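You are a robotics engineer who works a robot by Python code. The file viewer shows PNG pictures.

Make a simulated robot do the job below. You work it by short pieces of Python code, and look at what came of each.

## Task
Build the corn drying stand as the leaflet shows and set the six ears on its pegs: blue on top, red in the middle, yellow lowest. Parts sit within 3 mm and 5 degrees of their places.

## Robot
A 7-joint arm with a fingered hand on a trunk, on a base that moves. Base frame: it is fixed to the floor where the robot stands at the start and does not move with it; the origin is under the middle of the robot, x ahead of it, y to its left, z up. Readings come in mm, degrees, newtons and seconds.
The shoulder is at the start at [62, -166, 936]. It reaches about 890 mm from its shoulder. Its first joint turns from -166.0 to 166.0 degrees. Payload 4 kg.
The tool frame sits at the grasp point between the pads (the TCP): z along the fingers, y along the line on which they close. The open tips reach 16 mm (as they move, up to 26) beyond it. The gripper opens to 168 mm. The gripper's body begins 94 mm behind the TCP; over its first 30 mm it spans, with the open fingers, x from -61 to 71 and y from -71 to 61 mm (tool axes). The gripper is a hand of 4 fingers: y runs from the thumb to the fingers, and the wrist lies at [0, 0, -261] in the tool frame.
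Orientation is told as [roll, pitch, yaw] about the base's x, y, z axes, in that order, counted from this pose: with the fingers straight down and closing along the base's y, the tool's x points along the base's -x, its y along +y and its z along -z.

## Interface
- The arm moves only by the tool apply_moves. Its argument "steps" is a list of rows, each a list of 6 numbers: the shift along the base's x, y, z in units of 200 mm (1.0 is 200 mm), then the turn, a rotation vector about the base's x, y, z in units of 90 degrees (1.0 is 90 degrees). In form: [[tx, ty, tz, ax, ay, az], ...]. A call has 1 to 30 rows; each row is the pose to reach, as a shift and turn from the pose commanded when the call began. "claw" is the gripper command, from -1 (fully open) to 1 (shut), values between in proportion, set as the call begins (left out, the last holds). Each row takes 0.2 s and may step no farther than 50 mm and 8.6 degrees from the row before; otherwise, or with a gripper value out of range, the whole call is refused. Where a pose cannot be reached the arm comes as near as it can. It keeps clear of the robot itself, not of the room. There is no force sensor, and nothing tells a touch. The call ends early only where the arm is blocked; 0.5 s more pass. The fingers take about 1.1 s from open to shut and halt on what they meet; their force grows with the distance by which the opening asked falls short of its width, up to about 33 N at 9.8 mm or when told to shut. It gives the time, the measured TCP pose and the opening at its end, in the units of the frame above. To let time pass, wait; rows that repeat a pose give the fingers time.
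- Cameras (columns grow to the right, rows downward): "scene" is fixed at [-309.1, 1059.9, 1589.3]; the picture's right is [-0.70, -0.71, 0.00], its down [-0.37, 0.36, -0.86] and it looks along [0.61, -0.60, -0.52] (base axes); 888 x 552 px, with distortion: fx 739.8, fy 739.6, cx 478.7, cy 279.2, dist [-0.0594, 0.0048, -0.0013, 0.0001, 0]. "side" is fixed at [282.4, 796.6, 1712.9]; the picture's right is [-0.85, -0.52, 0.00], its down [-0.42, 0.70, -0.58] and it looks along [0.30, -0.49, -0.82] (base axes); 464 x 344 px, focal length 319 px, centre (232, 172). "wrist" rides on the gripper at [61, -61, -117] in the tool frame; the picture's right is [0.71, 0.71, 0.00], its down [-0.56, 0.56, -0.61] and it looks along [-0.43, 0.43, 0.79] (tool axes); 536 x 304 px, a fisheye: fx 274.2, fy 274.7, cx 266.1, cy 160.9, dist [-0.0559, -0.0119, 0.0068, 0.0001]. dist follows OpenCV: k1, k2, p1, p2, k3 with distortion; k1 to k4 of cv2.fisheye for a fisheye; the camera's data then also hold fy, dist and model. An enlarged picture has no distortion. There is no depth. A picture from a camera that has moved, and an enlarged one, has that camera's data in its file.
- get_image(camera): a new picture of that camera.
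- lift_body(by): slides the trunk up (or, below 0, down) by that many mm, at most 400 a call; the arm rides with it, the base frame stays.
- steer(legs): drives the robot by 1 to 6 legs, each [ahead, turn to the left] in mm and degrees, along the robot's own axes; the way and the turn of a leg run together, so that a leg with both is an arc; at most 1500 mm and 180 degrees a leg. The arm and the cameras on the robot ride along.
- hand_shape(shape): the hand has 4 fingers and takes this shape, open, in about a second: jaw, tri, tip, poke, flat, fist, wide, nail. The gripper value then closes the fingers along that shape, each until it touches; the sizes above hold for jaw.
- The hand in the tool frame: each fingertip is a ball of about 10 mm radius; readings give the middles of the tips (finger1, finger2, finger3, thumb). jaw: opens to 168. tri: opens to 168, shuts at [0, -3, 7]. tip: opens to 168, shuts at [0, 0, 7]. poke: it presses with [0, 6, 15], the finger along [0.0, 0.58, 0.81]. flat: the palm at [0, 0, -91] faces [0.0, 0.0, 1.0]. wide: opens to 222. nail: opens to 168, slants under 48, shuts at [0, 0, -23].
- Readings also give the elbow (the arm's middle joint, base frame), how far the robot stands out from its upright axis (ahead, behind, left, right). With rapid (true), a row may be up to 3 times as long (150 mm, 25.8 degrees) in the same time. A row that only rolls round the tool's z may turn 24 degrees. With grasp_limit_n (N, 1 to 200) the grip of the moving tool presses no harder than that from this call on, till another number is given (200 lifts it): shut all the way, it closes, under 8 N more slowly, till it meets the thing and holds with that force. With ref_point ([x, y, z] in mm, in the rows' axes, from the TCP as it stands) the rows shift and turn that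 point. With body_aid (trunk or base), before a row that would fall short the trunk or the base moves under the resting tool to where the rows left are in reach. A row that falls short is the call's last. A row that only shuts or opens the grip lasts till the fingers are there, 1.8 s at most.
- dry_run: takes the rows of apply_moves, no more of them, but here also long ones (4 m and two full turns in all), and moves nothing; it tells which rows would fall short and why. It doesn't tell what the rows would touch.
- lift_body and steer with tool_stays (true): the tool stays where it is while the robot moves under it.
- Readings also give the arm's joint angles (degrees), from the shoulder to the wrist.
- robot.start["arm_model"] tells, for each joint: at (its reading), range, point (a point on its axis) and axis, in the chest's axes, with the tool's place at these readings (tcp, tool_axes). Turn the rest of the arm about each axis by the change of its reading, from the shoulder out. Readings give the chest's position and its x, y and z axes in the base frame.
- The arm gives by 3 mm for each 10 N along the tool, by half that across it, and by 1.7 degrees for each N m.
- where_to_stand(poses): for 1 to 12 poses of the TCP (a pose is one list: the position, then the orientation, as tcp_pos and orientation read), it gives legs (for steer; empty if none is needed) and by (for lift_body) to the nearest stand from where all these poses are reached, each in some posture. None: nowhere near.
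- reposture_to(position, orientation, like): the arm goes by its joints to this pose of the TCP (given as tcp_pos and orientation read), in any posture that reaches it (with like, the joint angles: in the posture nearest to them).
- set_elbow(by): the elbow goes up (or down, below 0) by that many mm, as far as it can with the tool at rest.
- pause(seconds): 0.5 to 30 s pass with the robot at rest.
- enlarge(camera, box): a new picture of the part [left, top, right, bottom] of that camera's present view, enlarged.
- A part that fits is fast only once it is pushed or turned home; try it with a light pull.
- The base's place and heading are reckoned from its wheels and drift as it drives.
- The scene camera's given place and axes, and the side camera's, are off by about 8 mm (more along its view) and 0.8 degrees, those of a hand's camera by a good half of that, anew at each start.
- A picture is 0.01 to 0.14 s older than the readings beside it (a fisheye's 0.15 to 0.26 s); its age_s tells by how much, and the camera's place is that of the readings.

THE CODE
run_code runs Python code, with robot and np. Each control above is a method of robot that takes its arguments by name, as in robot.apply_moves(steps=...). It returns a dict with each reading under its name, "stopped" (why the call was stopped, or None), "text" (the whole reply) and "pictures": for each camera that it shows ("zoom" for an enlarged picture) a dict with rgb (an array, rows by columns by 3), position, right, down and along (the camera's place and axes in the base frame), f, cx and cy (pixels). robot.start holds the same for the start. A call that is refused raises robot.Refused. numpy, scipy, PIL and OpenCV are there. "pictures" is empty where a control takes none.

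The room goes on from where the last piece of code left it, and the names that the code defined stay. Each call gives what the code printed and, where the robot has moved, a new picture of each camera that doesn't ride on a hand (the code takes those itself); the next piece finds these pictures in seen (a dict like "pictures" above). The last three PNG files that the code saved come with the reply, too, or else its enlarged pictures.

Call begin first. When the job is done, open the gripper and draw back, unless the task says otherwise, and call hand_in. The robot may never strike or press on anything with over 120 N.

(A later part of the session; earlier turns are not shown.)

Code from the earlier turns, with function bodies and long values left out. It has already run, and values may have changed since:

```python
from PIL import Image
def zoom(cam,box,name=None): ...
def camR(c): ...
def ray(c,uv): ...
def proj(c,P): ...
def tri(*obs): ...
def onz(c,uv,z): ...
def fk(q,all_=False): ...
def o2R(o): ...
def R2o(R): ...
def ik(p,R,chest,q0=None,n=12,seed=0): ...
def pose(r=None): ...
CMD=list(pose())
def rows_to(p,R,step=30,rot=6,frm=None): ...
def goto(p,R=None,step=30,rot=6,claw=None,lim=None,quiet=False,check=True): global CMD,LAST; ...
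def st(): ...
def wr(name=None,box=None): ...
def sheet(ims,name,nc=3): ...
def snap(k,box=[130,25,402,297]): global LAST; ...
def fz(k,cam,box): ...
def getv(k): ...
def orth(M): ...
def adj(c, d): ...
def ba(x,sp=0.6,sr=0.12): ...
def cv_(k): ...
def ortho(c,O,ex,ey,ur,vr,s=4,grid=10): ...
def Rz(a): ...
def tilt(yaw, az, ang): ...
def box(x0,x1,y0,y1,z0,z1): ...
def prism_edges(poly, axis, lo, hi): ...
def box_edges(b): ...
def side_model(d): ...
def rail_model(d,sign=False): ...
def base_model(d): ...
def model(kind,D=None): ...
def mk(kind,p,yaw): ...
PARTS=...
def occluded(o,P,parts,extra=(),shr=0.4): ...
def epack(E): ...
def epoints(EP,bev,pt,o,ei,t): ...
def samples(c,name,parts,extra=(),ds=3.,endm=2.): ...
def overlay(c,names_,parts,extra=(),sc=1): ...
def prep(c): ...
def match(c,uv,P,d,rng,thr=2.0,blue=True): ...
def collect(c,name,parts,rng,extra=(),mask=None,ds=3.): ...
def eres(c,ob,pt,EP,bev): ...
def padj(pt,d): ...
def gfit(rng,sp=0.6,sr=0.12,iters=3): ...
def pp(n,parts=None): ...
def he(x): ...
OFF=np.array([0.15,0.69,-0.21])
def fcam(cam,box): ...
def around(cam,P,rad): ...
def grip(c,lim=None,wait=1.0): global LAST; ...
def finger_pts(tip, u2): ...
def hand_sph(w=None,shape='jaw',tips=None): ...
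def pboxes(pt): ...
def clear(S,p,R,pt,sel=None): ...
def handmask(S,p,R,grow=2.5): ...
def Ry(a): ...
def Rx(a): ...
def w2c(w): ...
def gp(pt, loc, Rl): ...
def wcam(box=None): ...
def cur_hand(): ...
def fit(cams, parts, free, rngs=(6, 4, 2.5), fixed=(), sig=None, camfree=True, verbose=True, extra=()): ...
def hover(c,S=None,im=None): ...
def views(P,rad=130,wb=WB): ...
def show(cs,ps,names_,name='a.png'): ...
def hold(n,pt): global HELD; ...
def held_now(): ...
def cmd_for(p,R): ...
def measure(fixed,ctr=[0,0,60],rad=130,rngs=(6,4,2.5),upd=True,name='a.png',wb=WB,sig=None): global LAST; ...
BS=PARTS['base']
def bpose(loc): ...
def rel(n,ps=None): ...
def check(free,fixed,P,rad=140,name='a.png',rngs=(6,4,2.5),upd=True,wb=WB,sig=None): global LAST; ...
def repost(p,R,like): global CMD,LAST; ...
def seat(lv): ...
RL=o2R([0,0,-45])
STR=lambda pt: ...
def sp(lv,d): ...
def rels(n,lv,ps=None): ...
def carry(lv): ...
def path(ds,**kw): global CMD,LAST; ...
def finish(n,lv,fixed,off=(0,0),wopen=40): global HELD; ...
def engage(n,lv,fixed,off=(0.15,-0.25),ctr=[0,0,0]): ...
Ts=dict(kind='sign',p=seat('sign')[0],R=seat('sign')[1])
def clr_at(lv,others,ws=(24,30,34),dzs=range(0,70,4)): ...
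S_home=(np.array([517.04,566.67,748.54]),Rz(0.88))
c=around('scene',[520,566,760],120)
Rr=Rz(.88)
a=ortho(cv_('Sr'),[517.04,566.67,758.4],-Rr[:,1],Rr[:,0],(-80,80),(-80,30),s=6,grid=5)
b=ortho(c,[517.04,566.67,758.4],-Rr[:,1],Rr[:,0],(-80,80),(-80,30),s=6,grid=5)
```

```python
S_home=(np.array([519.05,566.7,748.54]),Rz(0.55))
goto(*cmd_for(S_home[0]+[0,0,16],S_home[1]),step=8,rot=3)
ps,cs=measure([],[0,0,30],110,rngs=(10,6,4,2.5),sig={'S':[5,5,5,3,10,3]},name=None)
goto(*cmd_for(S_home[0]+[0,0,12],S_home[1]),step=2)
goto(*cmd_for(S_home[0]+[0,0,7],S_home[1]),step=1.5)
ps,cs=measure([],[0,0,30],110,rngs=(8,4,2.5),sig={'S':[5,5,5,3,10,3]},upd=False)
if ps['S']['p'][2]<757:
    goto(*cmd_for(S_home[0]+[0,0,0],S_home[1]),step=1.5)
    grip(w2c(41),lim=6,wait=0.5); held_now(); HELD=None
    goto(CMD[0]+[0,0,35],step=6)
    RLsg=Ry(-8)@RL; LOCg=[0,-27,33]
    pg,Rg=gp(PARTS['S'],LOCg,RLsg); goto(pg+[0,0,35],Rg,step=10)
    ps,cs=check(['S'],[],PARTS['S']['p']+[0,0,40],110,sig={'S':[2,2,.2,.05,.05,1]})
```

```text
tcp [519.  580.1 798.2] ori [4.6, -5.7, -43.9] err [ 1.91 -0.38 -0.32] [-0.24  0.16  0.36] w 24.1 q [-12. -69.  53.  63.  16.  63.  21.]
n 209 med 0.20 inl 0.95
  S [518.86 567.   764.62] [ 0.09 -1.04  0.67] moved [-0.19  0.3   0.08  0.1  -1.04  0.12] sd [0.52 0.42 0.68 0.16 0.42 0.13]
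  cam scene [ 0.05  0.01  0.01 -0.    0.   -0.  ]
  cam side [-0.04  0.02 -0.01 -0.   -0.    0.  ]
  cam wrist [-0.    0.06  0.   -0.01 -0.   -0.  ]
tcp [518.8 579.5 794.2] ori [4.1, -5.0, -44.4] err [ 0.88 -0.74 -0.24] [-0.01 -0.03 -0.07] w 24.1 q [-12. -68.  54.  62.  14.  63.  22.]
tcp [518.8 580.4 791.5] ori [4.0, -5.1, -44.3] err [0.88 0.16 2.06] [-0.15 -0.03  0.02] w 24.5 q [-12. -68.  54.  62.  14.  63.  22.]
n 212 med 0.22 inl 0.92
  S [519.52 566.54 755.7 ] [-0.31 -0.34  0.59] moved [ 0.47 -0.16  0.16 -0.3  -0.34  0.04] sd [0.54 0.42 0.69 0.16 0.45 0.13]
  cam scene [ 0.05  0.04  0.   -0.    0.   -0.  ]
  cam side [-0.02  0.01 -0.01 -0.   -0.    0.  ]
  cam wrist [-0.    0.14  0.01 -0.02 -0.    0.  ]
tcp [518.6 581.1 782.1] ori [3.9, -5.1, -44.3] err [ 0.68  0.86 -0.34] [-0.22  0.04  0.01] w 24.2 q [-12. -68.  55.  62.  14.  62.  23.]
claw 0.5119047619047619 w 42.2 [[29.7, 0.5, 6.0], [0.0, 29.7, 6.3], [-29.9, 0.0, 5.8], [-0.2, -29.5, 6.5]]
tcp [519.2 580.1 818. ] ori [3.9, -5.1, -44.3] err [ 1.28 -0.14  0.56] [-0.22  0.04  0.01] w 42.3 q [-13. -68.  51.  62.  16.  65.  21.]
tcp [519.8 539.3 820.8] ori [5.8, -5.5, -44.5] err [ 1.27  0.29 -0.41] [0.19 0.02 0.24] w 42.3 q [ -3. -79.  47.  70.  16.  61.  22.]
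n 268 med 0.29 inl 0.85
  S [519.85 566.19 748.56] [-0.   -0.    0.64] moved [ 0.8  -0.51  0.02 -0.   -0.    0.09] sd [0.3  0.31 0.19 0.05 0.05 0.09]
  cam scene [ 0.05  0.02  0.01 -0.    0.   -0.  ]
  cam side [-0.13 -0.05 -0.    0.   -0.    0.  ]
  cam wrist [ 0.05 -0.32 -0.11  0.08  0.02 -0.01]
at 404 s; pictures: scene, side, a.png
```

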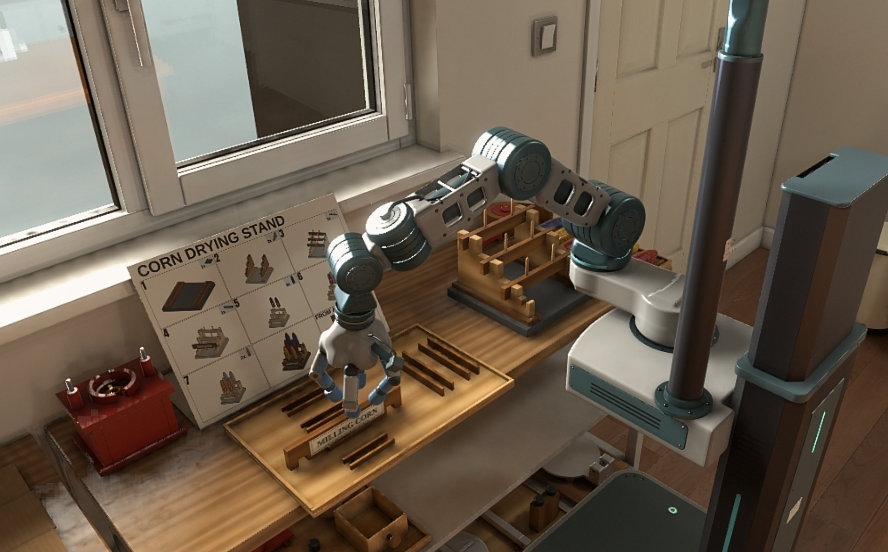

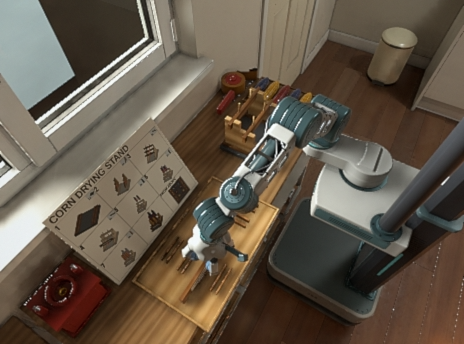

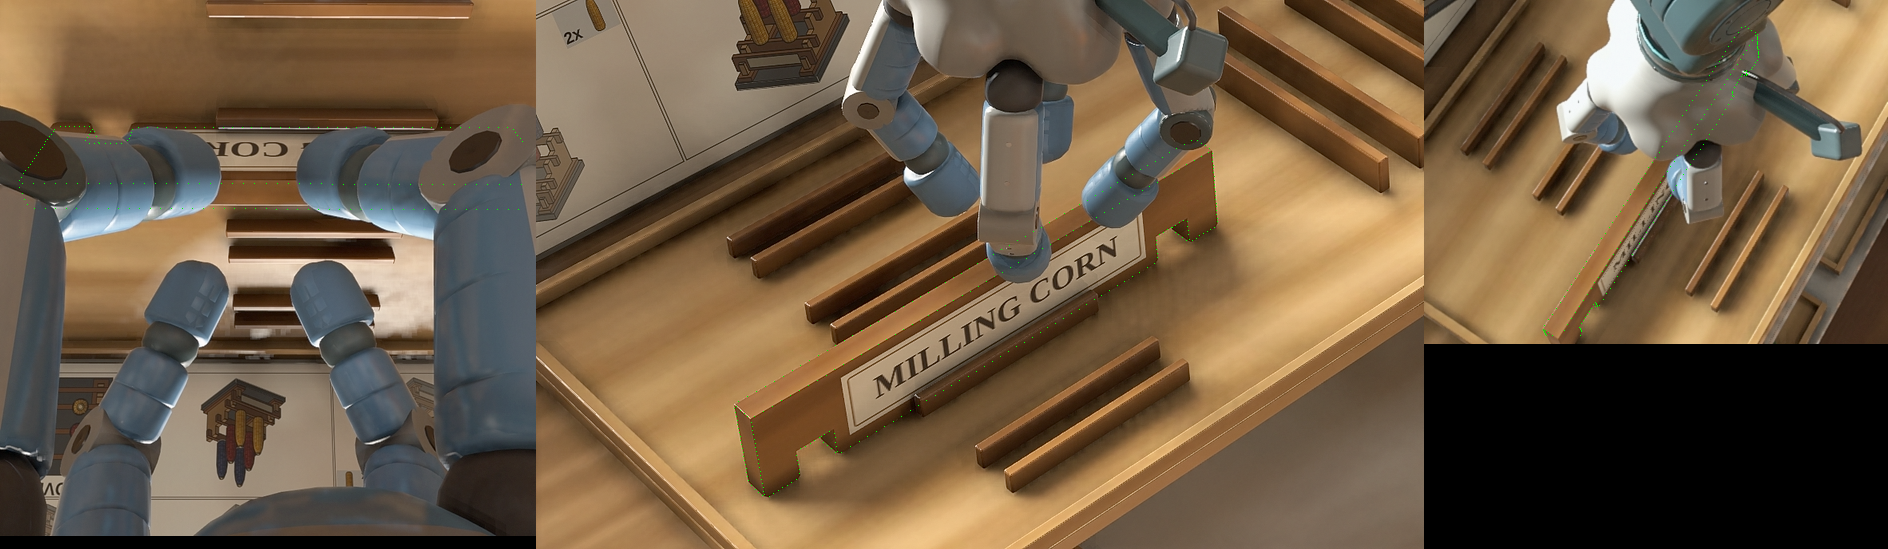

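```python
ps,cs=check(['S'],[],PARTS['S']['p']+[0,0,40],110,sig={'S':[2,2,.4,.05,5,1]},rngs=(10,6,3),name='b.png')
ctrS=PARTS['S']['p']+PARTS['S']['R']@LOCg
Rg=Rz(0.6)@RLsg; pg=ctrS-Rg[:,2]*4.5-OFF
goto(pg+[0,0,25],Rg,step=6); goto(pg,Rg,step=6)
grip(1,lim=6,wait=1.0); grip(1,lim=15,wait=0.5)
hold('S',PARTS['S'])
goto(CMD[0]+[0,0,25],step=4)
ps,cs=measure([],[0,0,30],110,rngs=(12,8,4,2.5),sig={'S':[5,5,5,3,10,3]})
clr_at('sign',['A','P','Q'],(0,30))
```

```text
n 266 med 0.33 inl 0.80
  S [520.09 566.2  748.67] [-0.01 -0.7   0.63] moved [ 0.24  0.01  0.11 -0.   -0.7  -0.01] sd [0.36 0.32 0.35 0.05 0.43 0.1 ]
  cam scene [ 0.05  0.08  0.   -0.    0.   -0.  ]
  cam side [-0.13 -0.07  0.01  0.   -0.    0.  ]
  cam wrist [-0.03 -0.24 -0.13  0.07 -0.   -0.02]
tcp [520.6 539.2 813.1] ori [5.7, -5.6, -44.5] err [1.39 0.69 1.76] [0.05 0.02 0.18] w 42.3 q [ -2. -79.  48.  70.  16.  60.  22.]
tcp [520.  540.4 786.4] ori [5.5, -5.6, -44.5] err [0.79 1.89 0.06] [-0.09  0.16  0.16] w 42.3 q [ -2. -79.  50.  71.  14.  57.  24.]
claw 1 w 23.3 [[19.7, -0.1, 6.2], [0.2, 19.2, 5.7], [-18.0, -0.4, 6.1], [-0.4, -20.1, 6.0]]
claw 1 w 23.0 [[18.7, -0.2, 6.1], [-0.1, 17.5, 5.3], [-17.5, 0.7, 5.2], [0.0, -19.2, 5.1]]
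tcp [519.6 539.5 812.3] ori [5.7, -5.6, -44.6] err [0.39 0.99 0.96] [0.05 0.02 0.08] w 23.0 q [ -3. -79.  47.  71.  16.  60.  22.]
n 221 med 0.21 inl 0.94
  S [520.81 566.01 774.26] [-1.1  -2.06  0.29] moved [ 0.72 -0.19  0.59 -1.07 -1.37 -0.37] sd [0.51 0.41 0.68 0.19 0.41 0.17]
  cam scene [ 0.08  0.1  -0.   -0.    0.   -0.  ]
  cam side [-0.01  0.01 -0.01 -0.   -0.    0.  ]
  cam wrist [ 0.    0.32  0.02 -0.06  0.   -0.  ]
0 [np.float64(5.1), np.float64(5.6), np.float64(6.4), np.float64(8.0), np.float64(8.1), np.float64(8.1), np.float64(8.1), np.float64(8.2), np.float64(8.3), np.float64(9.1), np.float64(9.4), np.float64(9.4), np.float64(10.1), np.float64(11.4), np.float64(12.9), np.float64(14.6), np.float64(16.2), np.float64(17.8)]
30 [np.float64(1.7), np.float64(1.7), np.float64(2.6), np.float64(4.0), np.float64(5.5), np.float64(6.5), np.float64(6.5), np.float64(6.6), np.float64(6.6), np.float64(6.6), np.float64(6.6), np.float64(6.7), np.float64(7.3), np.float64(8.1), np.float64(9.3), np.float64(10.4), np.float64(11.7), np.float64(13.4)]
at 412 s; pictures: scene, side, b.png, a.png
```

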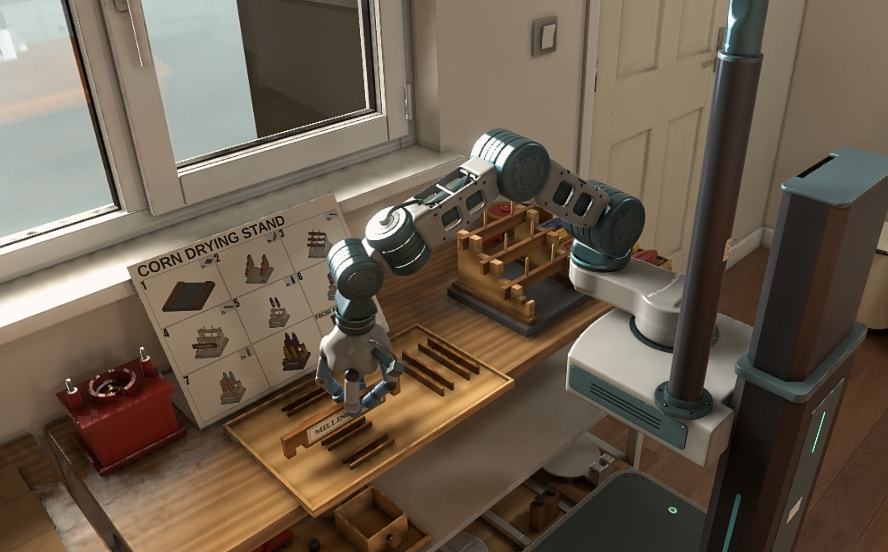

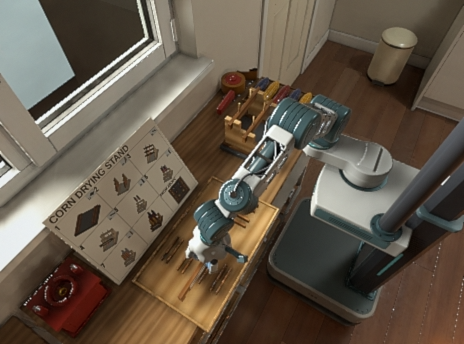

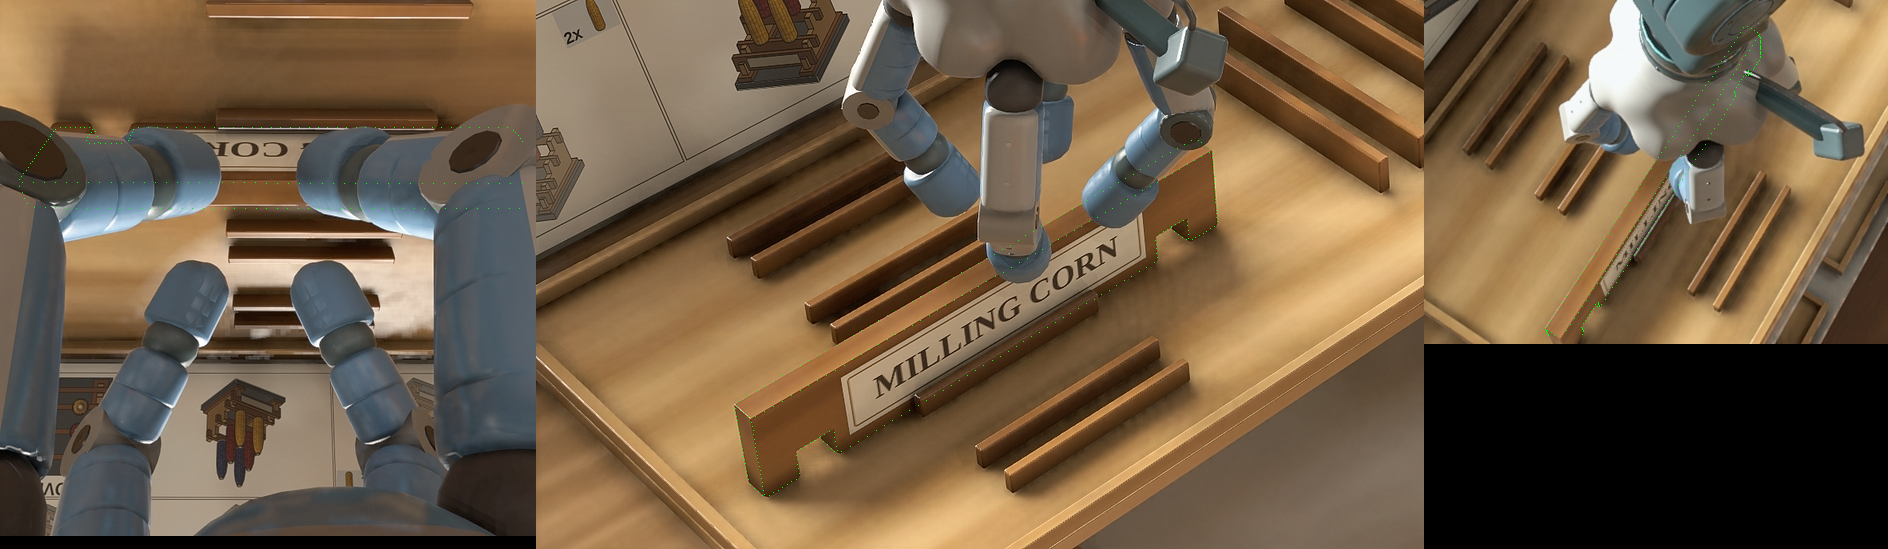

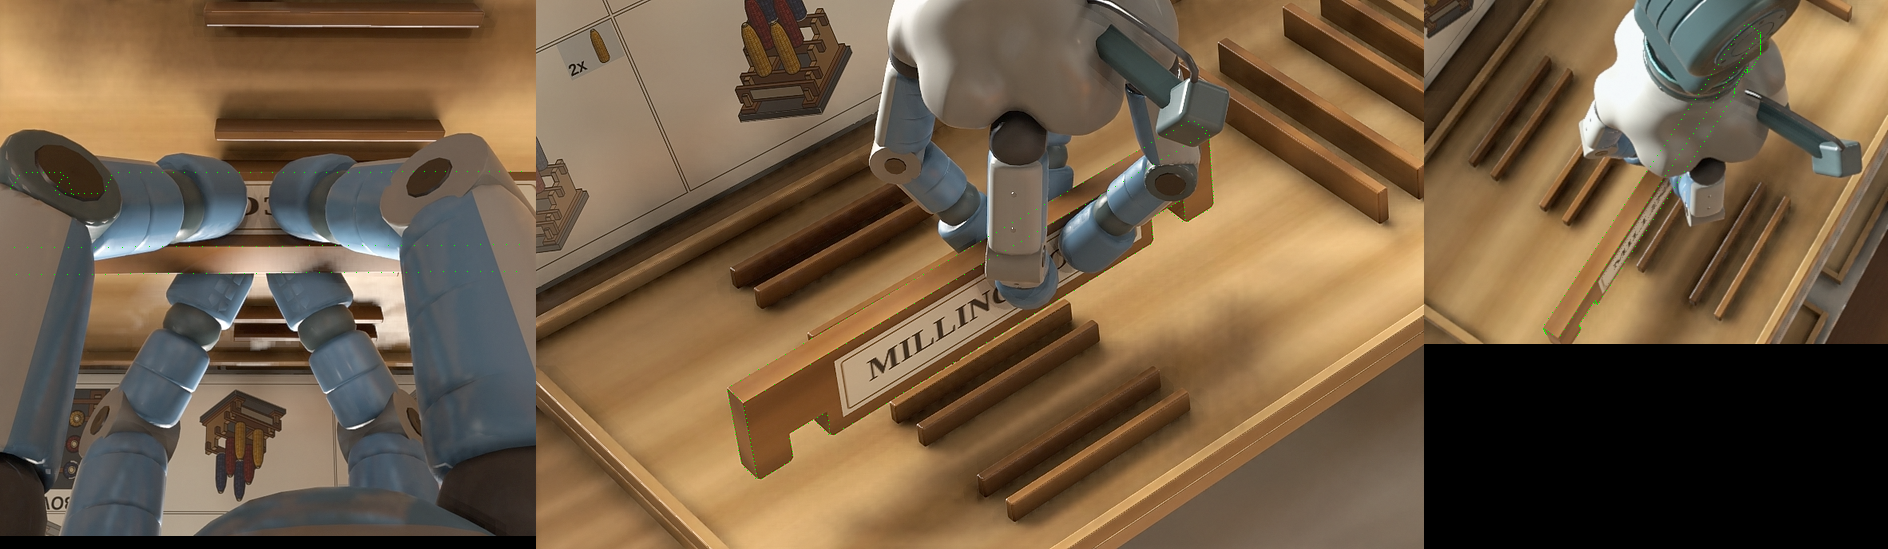

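```python
carry('sign')
ps,cs=measure(['base','P','Q','A','B'],[30,0,15],125,rngs=(12,8,4,2.5),sig={'S':[5,5,5,3,10,3]}); rels('S','sign')
clr_at('sign',['A','P','Q'],(0,30))
```

```text
tcp [519.  539.  886.6] ori [5.6, -5.5, -44.6] err [-0.21  0.49 -0.48] [0.05 0.16 0.07] w 22.7 q [ -7. -75.  39.  70.  22.  69.  16.]
tcp [559.4 352.4 971.7] ori [4.9, -3.5, -44.1] err [-0.54  0.6   0.11] [-0.13  0.01  0.06] w 22.3 q [ 17. -87.  12.  93.  17.  72.   8.]
tcp [538.1 -12.7 971.6] ori [4.9, -3.5, -44.1] err [ 2.46 -1.27  0.01] [-0.13  0.01  0.06] w 22.6 q [ 61. -82. -24. 129.   3.  69. -27.]
tcp [535.6 -10.7 848.9] ori [4.8, -3.4, -44.3] err [-0.04  0.73 -0.29] [-0.13  0.15 -0.15] w 21.9 q [ 64. -85. -10. 144.   2.  40. -25.]
n 2511 med 0.31 inl 0.93
  S [537.84  15.66 812.23] [-0.16 -1.38  0.25] moved [ 2.14 -1.11 -0.37 -0.15 -1.38 -0.48] sd [0.37 0.49 0.37 0.16 0.41 0.12]
  cam scene [ 0.01  0.03 -0.03 -0.    0.    0.  ]
  cam side [ 0.03 -0.01  0.03  0.   -0.    0.  ]
  cam wrist [-0.    0.52  0.64 -0.08 -0.01  0.04]
S vs seat [ 2.13 -1.13 33.63] [-0.16 -1.38 -0.48]
0 [np.float64(6.7), np.float64(7.2), np.float64(7.3), np.float64(7.9), np.float64(8.3), np.float64(8.3), np.float64(8.3), np.float64(8.7), np.float64(9.1), np.float64(10.0), np.float64(11.1), np.float64(11.6), np.float64(12.2), np.float64(13.4), np.float64(15.2), np.float64(16.9), np.float64(18.7), np.float64(20.5)]
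30 [np.float64(2.0), np.float64(2.3), np.float64(3.1), np.float64(4.6), np.float64(6.1), np.float64(6.7), np.float64(6.7), np.float64(6.8), np.float64(6.8), np.float64(6.8), np.float64(6.8), np.float64(6.9), np.float64(7.4), np.float64(8.5), np.float64(9.8), np.float64(11.1), np.float64(12.5), np.float64(14.2)]
at 425 s; pictures: scene, side, a.png
```

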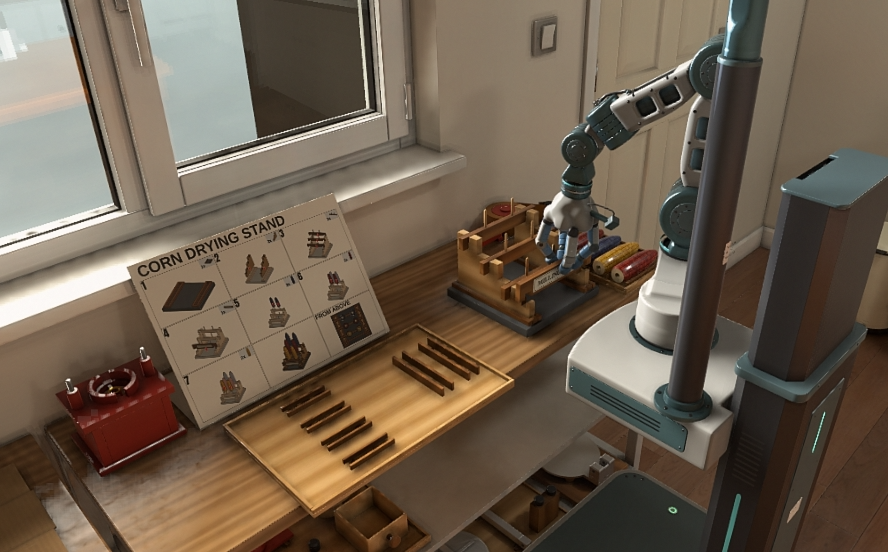

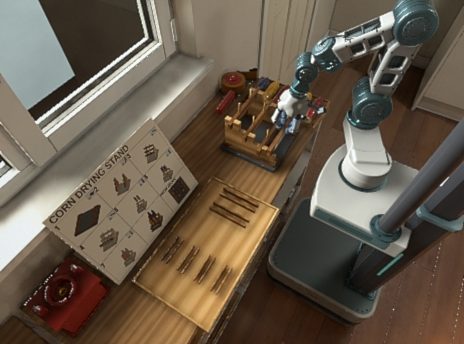

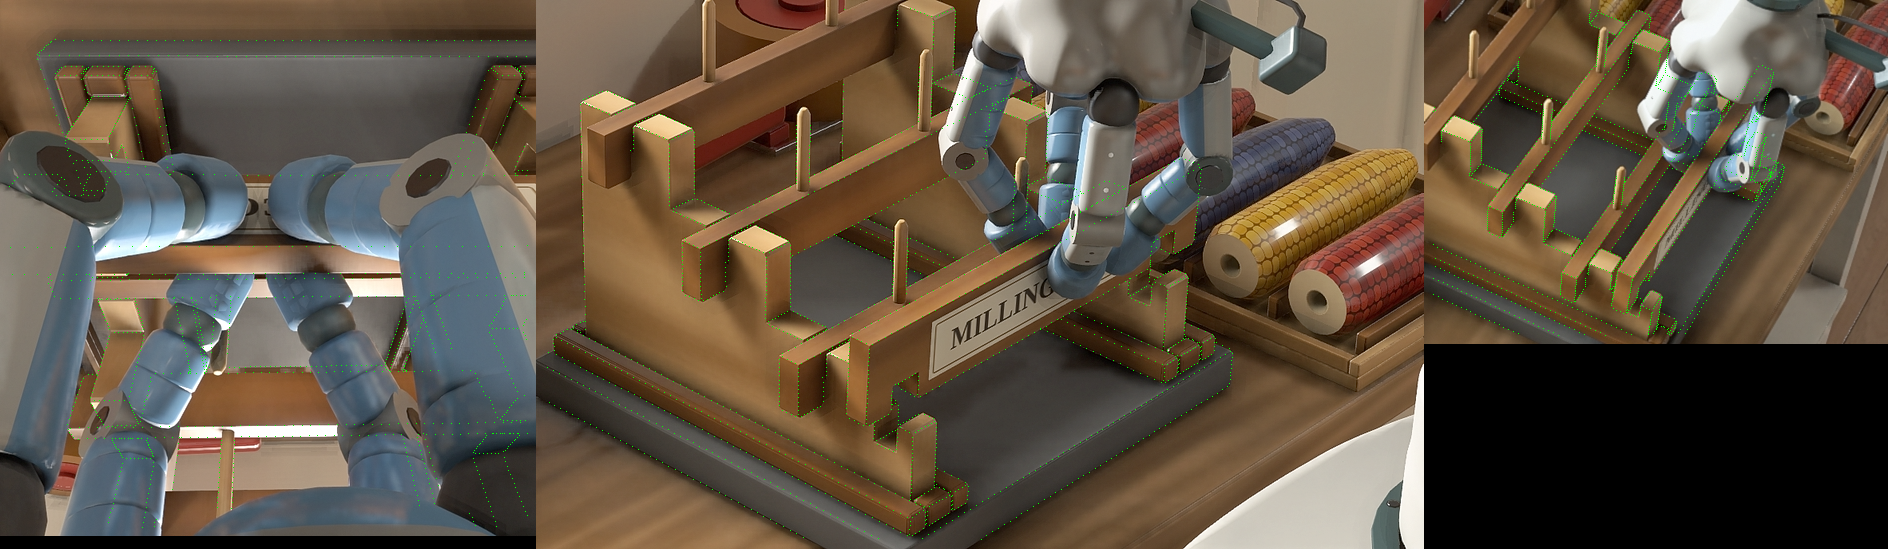

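```python
print(robot.dry_run(steps=rows_to(*cmd_for(*sp('sign',[0,0,-3])),step=4))['text'])
engage('S','sign',['base','P','Q','A','B'],off=(0.2,-0.3),ctr=[20,0,15])
```

```text
every row is in reach
fingertips at the last pose, as now bent (base frame): [[522.0, 2.0, 806.0], [547.0, 2.0, 809.0], [547.0, -22.0, 808.0], [522.0, -24.0, 805.0]]
n 2203 med 0.29 inl 0.91
  S [536.23  16.08 796.2 ] [-0.05 -0.17  0.72] moved [ 0.33 -0.39  0.1  -0.04 -0.17 -0.01] sd [0.36 0.47 0.37 0.17 0.39 0.12]
  cam scene [ 0.01 -0.01  0.01 -0.   -0.   -0.  ]
  cam side [-0.02 -0.07  0.03  0.   -0.    0.  ]
  cam wrist [-0.13  0.47  0.75 -0.19 -0.02  0.05]
S vs seat [ 0.52 -0.69 17.6 ] [-0.05 -0.17 -0.01]
tcp [534.8 -10.  825.1] ori [4.2, -2.0, -43.7] err [ 0.22  0.37 -0.31] [ 0.21  0.02 -0.06] w 22.3 q [ 61. -80.  -7. 146.   0.  36. -26.]
n 2166 med 0.31 inl 0.90
  S [535.94  16.87 788.23] [ 0.23 -0.37  0.66] moved [ 0.04  0.4  -0.37  0.23 -0.36 -0.06] sd [0.37 0.48 0.38 0.17 0.4  0.11]
  cam scene [ 0.12 -0.03 -0.01  0.    0.   -0.  ]
  cam side [ 0.07 -0.15  0.    0.    0.    0.  ]
  cam wrist [ 0.08  0.21  0.81 -0.1   0.02  0.15]
S vs seat [0.25 0.1  9.63] [ 0.23 -0.37 -0.06]
at 432 s; pictures: scene, side, a.png
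```

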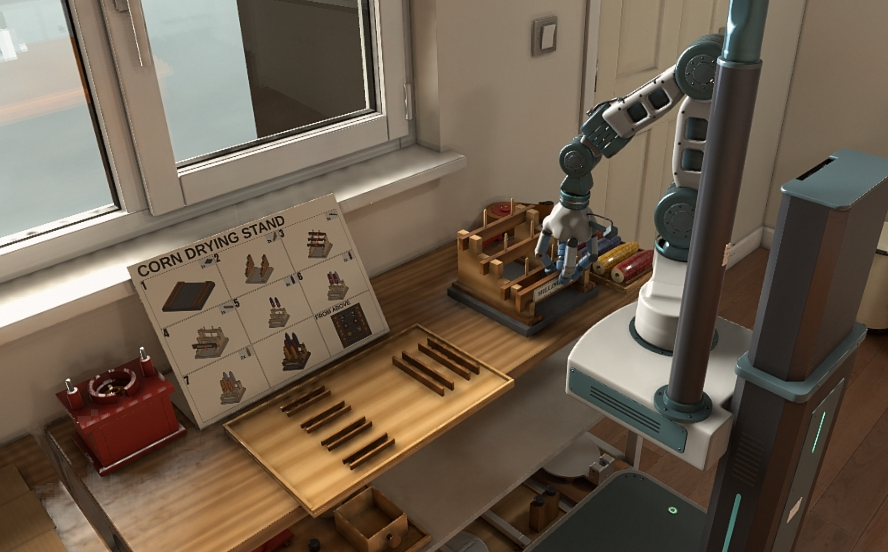

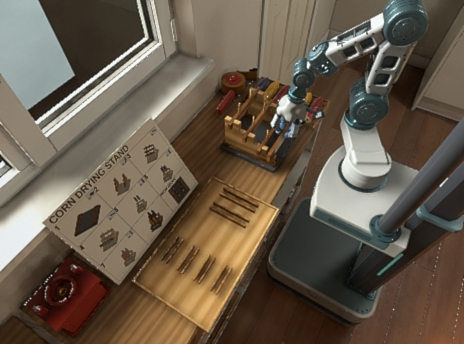

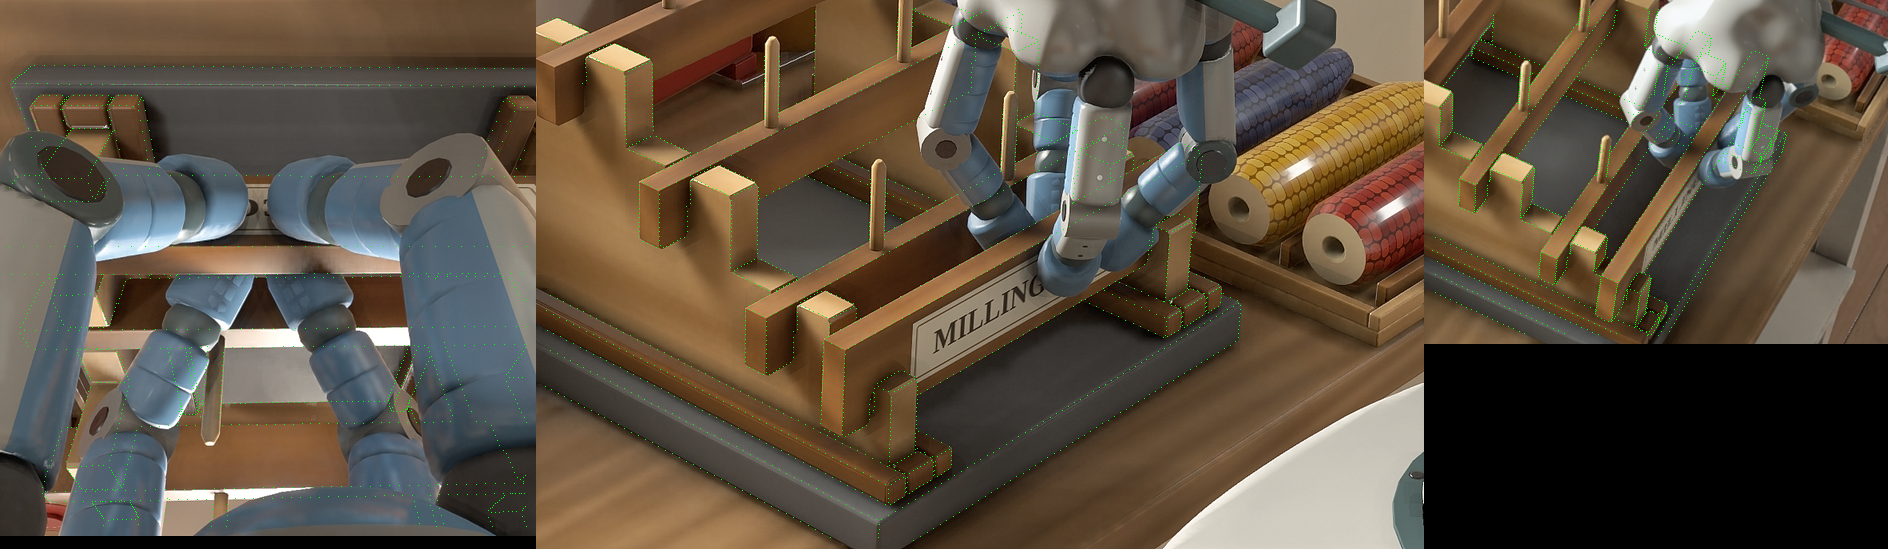

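```python
finish('S','sign',['base','P','Q','A','B'],(0.2,-0.3),wopen=30)
goto(CMD[0]+[0,0,25],step=4); goto(CMD[0]+[-5,0,70],step=8); goto([570,17,1000],o2R([0,0,-45]))
ps,cs=check(['A','B','C','S','P','Q'],['base'],BS['p']+[0,0,70],135); rels('A','low'); rels('B','mid'); rels('C','top'); rels('S','sign'); rel('P'); rel('Q')
```

```text
tcp [535.3 -10.6 816.8] ori [4.3, -2.2, -43.8] err [ 0.72 -0.23  3.89] [ 0.15 -0.19 -0.16] w 24.0 q [ 62. -82.  -5. 146.   0.  35. -26.]
n 2003 med 0.33 inl 0.90
  S [536.37  17.7  778.26] [0.56 0.23 1.03] moved [0.47 1.23 2.16 0.56 0.24 0.3 ] sd [0.38 0.5  0.4  0.2  0.41 0.14]
  cam scene [ 0.07 -0.09  0.    0.    0.   -0.  ]
  cam side [ 0.03 -0.19  0.02  0.   -0.   -0.  ]
  cam wrist [ 0.11  1.28 -0.12 -0.3   0.01  0.12]
S vs seat [ 0.68  0.93 -0.34] [0.56 0.23 0.3 ]
tcp [535.4 -10.7 817. ] ori [4.2, -2.2, -43.7] err [ 0.82 -0.33  2.09] [ 0.08 -0.12 -0.06] w 24.1 q [ 62. -82.  -5. 146.   0.  35. -26.]
claw 0.6428571428571428 w 29.9 [[21.0, 0.7, 4.4], [-0.5, 20.1, 6.1], [-20.4, -0.1, 6.6], [0.5, -22.3, 4.6]]
tcp [534.3  -9.2 840.2] ori [4.2, -2.1, -43.9] err [-0.28  1.17  0.29] [ 0.14 -0.05 -0.26] w 29.0 q [ 63. -83. -10. 144.  -0.  41. -26.]
tcp [528.3  -9.8 909.8] ori [4.2, -2.1, -43.9] err [-1.28  0.57 -0.11] [ 0.14 -0.05 -0.26] w 31.0 q [ 63. -84. -20. 136.  -0.  58. -26.]
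tcp [ 568.6   18.4 1000.8] ori [0.0, 0.1, -45.1] err [-1.4  1.4  0.8] [ 0.07  0.07 -0.1 ] w 31.0 q [ 54. -76. -14. 113.   0.  81. -23.]
n 3714 med 0.29 inl 0.90
  A [578.07  17.07 799.46] [0.03 0.51 0.67] moved [-0.08  0.25  0.03 -0.03  0.11 -0.07] sd [0.26 0.26 0.27 0.14 0.32 0.09]
  B [638.26  17.47 834.28] [0.09 0.54 0.63] moved [ 0.13 -0.11 -0.22  0.02  0.08 -0.08] sd [0.39 0.51 0.37 0.17 0.41 0.13]
  C [698.12  18.25 869.46] [0.05 0.46 0.63] moved [-0.07  0.06 -0.09  0.01  0.01 -0.08] sd [0.41 0.43 0.35 0.14 0.42 0.12]
  S [537.7   18.19 778.9 ] [-0.11 -0.84  1.37] moved [ 1.33  0.48  0.64 -0.64 -1.09  0.34] sd [0.32 0.48 0.43 0.24 0.39 0.11]
  P [623.6  -71.84 762.18] [0.19 0.17 0.65] moved [-0.18  0.08 -0.07 -0.02  0.01 -0.07] sd [0.4  0.65 0.29 0.38 0.21 0.2 ]
  Q [621.7  107.97 762.23] [0.19 0.16 0.88] moved [ 0.2  -0.05 -0.2  -0.04 -0.02 -0.  ] sd [0.32 0.44 0.24 0.27 0.17 0.13]
  cam scene [-0.03  0.01  0.01 -0.   -0.   -0.  ]
  cam side [ 0.04 -0.05  0.04  0.    0.    0.  ]
  cam wrist [ 0.09  0.1  -0.03 -0.02  0.07  0.05]
A vs seat [ 0.31 -0.27  0.13] [0.03 0.51 0.06]
B vs seat [ 0.39 -0.56  0.12] [0.09 0.54 0.02]
C vs seat [ 0.16 -0.46  0.47] [0.05 0.46 0.02]
S vs seat [2.01 1.32 0.44] [-0.11 -0.84  0.77]
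P in base [ -0.32 -90.02  -0.89] [ 0.19  0.17 -0.11]
Q in base [ 0.16 89.79 -0.84] [0.19 0.16 0.12]
at 444 s; pictures: scene, side, a.png
```

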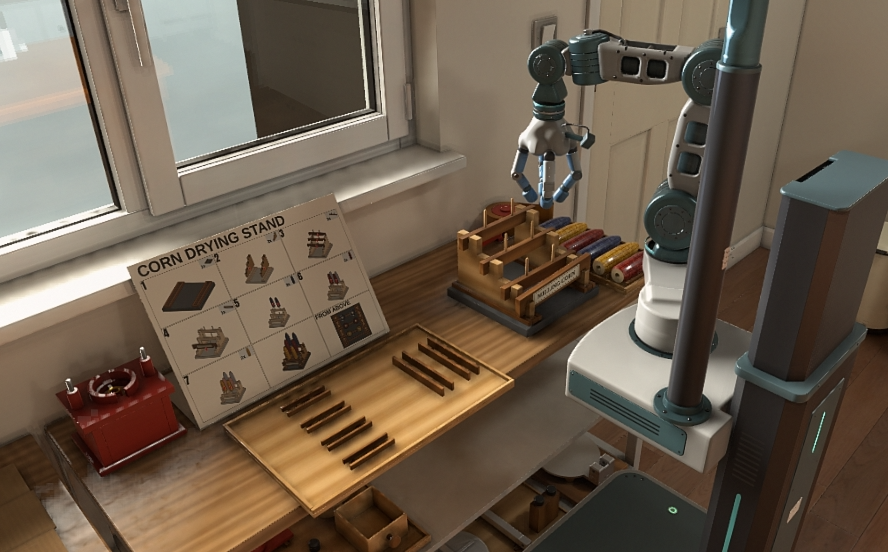

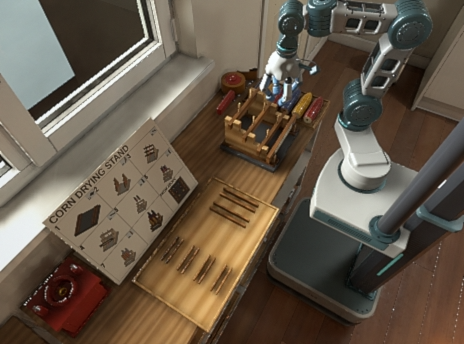

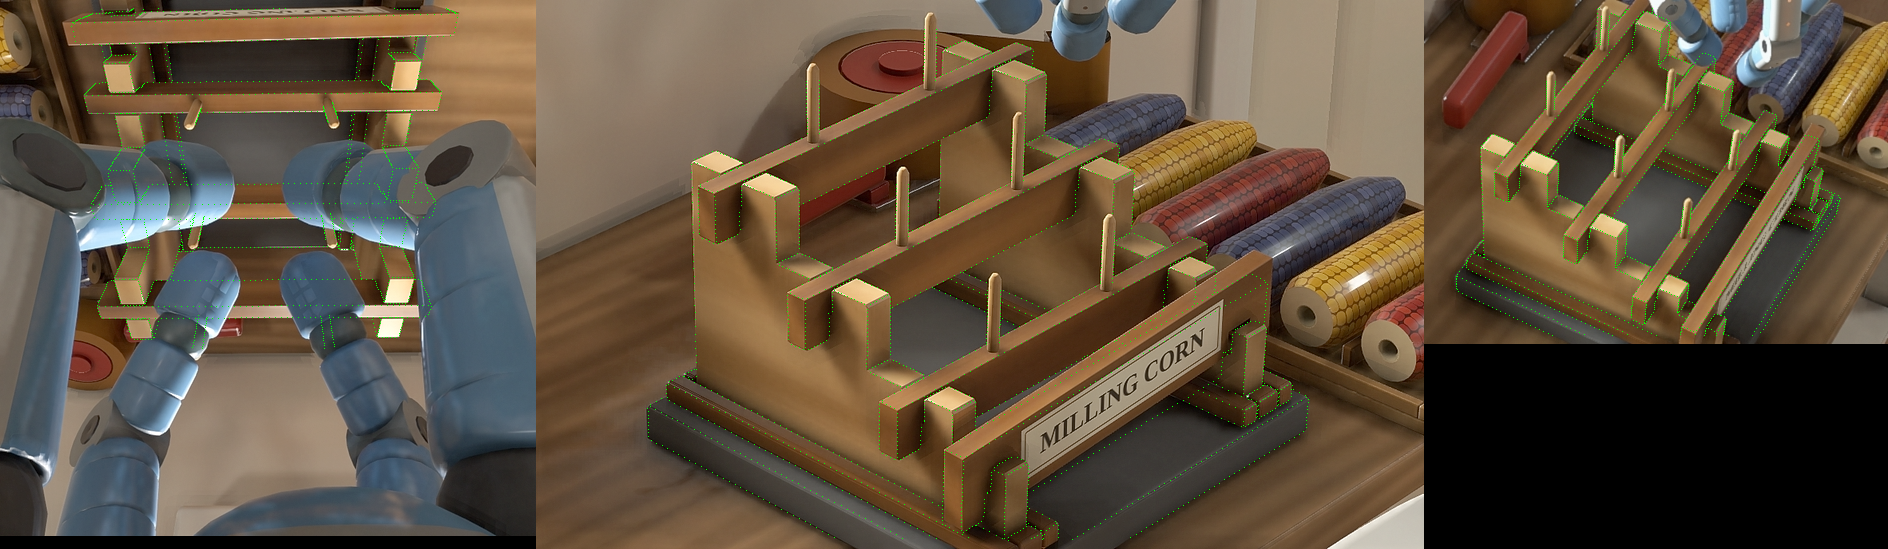

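```python
s,R=seat('sign'); PARTS['S']={**PARTS['S'],'p':s+[0,0,8],'R':R@Rx(-4.5)}
ps,cs=check(['S'],['A','P','Q','base'],s+[10,0,20],100,rngs=(12,8,4,2.5),wb=[130,0,402,200]); rels('S','sign')
c=around('scene',s+[0,-90,20],45); Image.fromarray(c['rgb']).save('b.png')
```

```text
n 2897 med 0.29 inl 0.90
  S [536.88  16.19 786.2 ] [-4.04 -1.34  0.77] moved [ 1.18 -0.66 -0.25  0.47 -1.34  0.17] sd [0.15 0.24 0.2  0.11 0.23 0.06]
  cam scene [-0.05 -0.04 -0.02  0.   -0.   -0.  ]
  cam side [-0.14 -0.11  0.04  0.   -0.   -0.  ]
  cam wrist [ 0.09 -0.04  0.03 -0.06  0.07  0.08]
S vs seat [ 1.17 -0.67  7.75] [-4.04 -1.34  0.17]
at 444 s; pictures: scene, side, a.png, b.png
```

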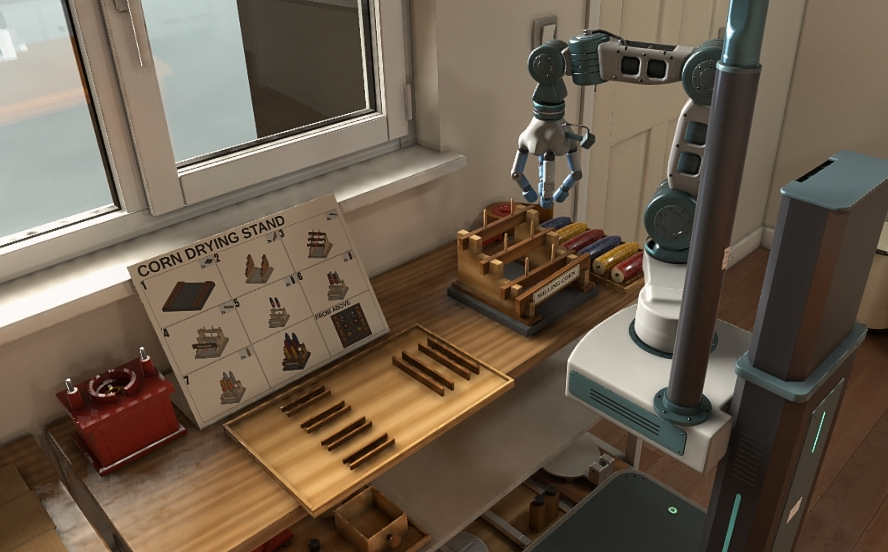

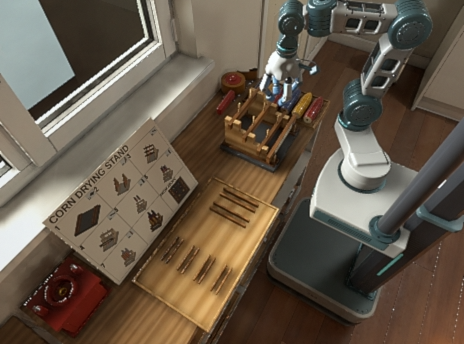

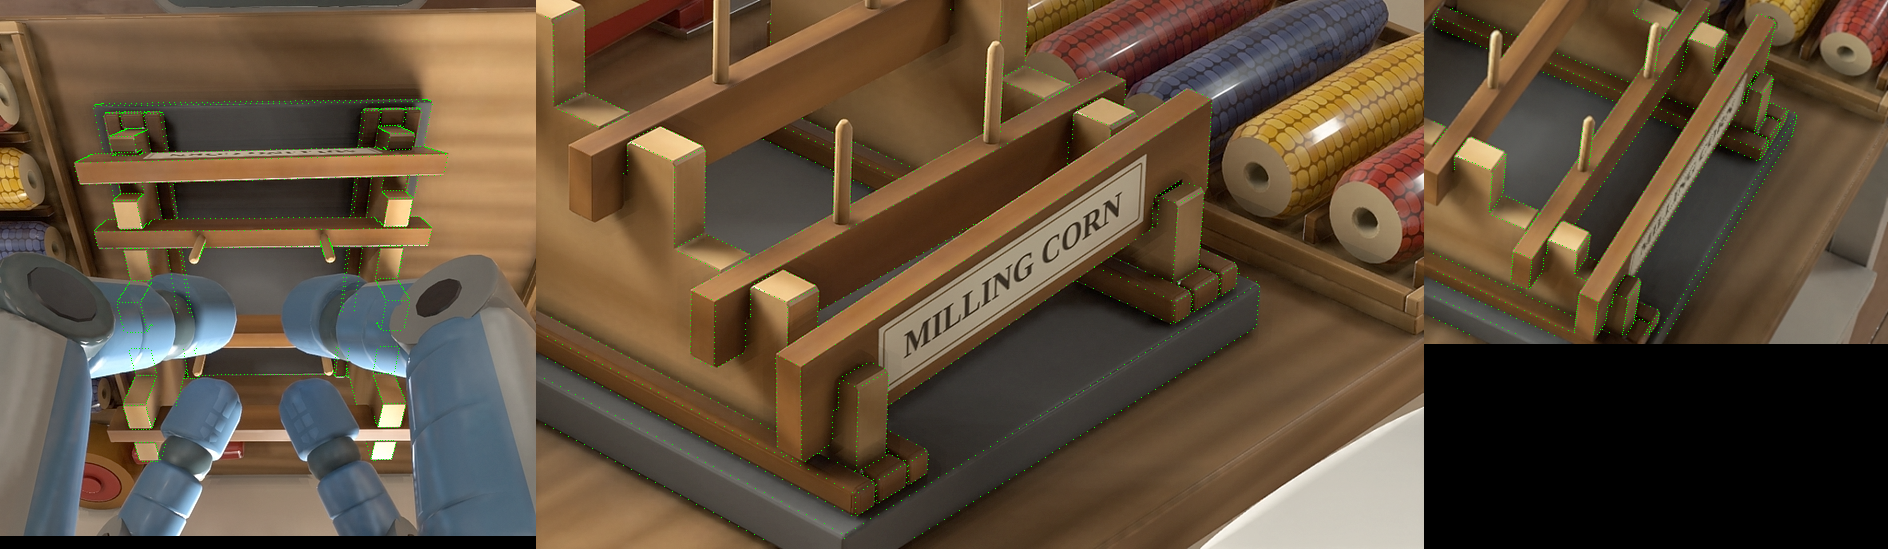

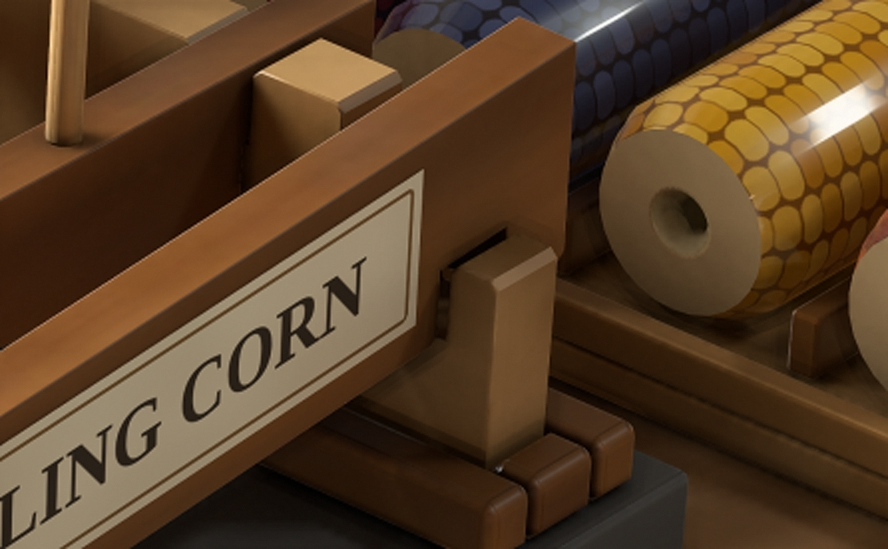

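```python
grip(w2c(38),lim=200,wait=1.0)
pg,Rg=gp(PARTS['S'],[0,-27,33],Ry(-7)@RL); pg=pg+[-1,0,0]
print([round(min(clear(cur_hand(),pg+OFF+[0,0,dz],Rg,PARTS[o]) for o in 'APQ'),1) for dz in range(0,70,5)],round(clear(cur_hand(),pg+OFF,Rg,PARTS['S']),1))
goto(pg+[0,0,80],Rg,step=20); goto(pg+[0,0,25],Rg,step=8); goto(pg,Rg,step=4)
grip(1,lim=6,wait=1.0); grip(1,lim=12,wait=0.5)
hold('S',PARTS['S'])
ps,cs=measure(['base','P','Q','A','B'],[20,0,15],115,rngs=(10,6,4,2.5),sig={'S':[5,5,5,3,10,3]}); rels('S','sign')
```

```text
claw 0.5476190476190477 w 38.6 [[28.5, 0.8, 7.1], [-0.2, 28.3, 6.0], [-27.5, 0.4, 7.0], [0.0, -27.7, 6.0]]
[np.float64(2.4), np.float64(3.9), np.float64(5.4), np.float64(5.4), np.float64(5.5), np.float64(5.5), np.float64(5.6), np.float64(6.5), np.float64(7.5), np.float64(8.7), np.float64(10.0), np.float64(12.2), np.float64(15.2), np.float64(18.7)] 1.7
tcp [533.3  -9.4 904.8] ori [3.1, -8.9, -44.4] err [-1.29 -0.59 -0.87] [-0.06 -0.14 -0.13] w 38.6 q [ 52. -85. -26. 145.  14.  56. -24.]
tcp [534.3  -8.8 850.6] ori [2.9, -8.7, -44.3] err [-0.29  0.01 -0.07] [-0.07  0.14 -0.06] w 38.6 q [ 58. -90. -14. 148.  10.  41. -20.]
tcp [534.7  -7.5 824.8] ori [3.0, -8.7, -44.3] err [ 0.11  1.31 -0.87] [ 0.    0.07 -0.05] w 38.6 q [  72. -103.   -0.  140.    9.   35.  -21.]
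claw 1 w 22.3 [[18.9, 0.0, 6.3], [0.7, 18.5, 6.1], [-19.1, -0.5, 6.0], [0.5, -18.5, 6.1]]
claw 1 w 22.3 [[18.9, 0.0, 6.3], [0.7, 18.5, 6.1], [-17.7, -0.2, 6.0], [0.4, -19.1, 5.1]]
n 2156 med 0.28 inl 0.92
  S [537.18  16.13 786.7 ] [-4.31 -2.63  0.93] moved [ 0.3  -0.06  0.5  -0.25 -1.29  0.15] sd [0.39 0.49 0.42 0.23 0.39 0.18]
  cam scene [-0.02 -0.02  0.01  0.   -0.   -0.  ]
  cam side [-0.06 -0.1   0.02  0.   -0.    0.  ]
  cam wrist [ 0.55 -0.03  0.67  0.02  0.1   0.11]
S vs seat [ 1.47 -0.74  8.25] [-4.31 -2.63  0.33]
at 455 s; pictures: scene, side, a.png
```

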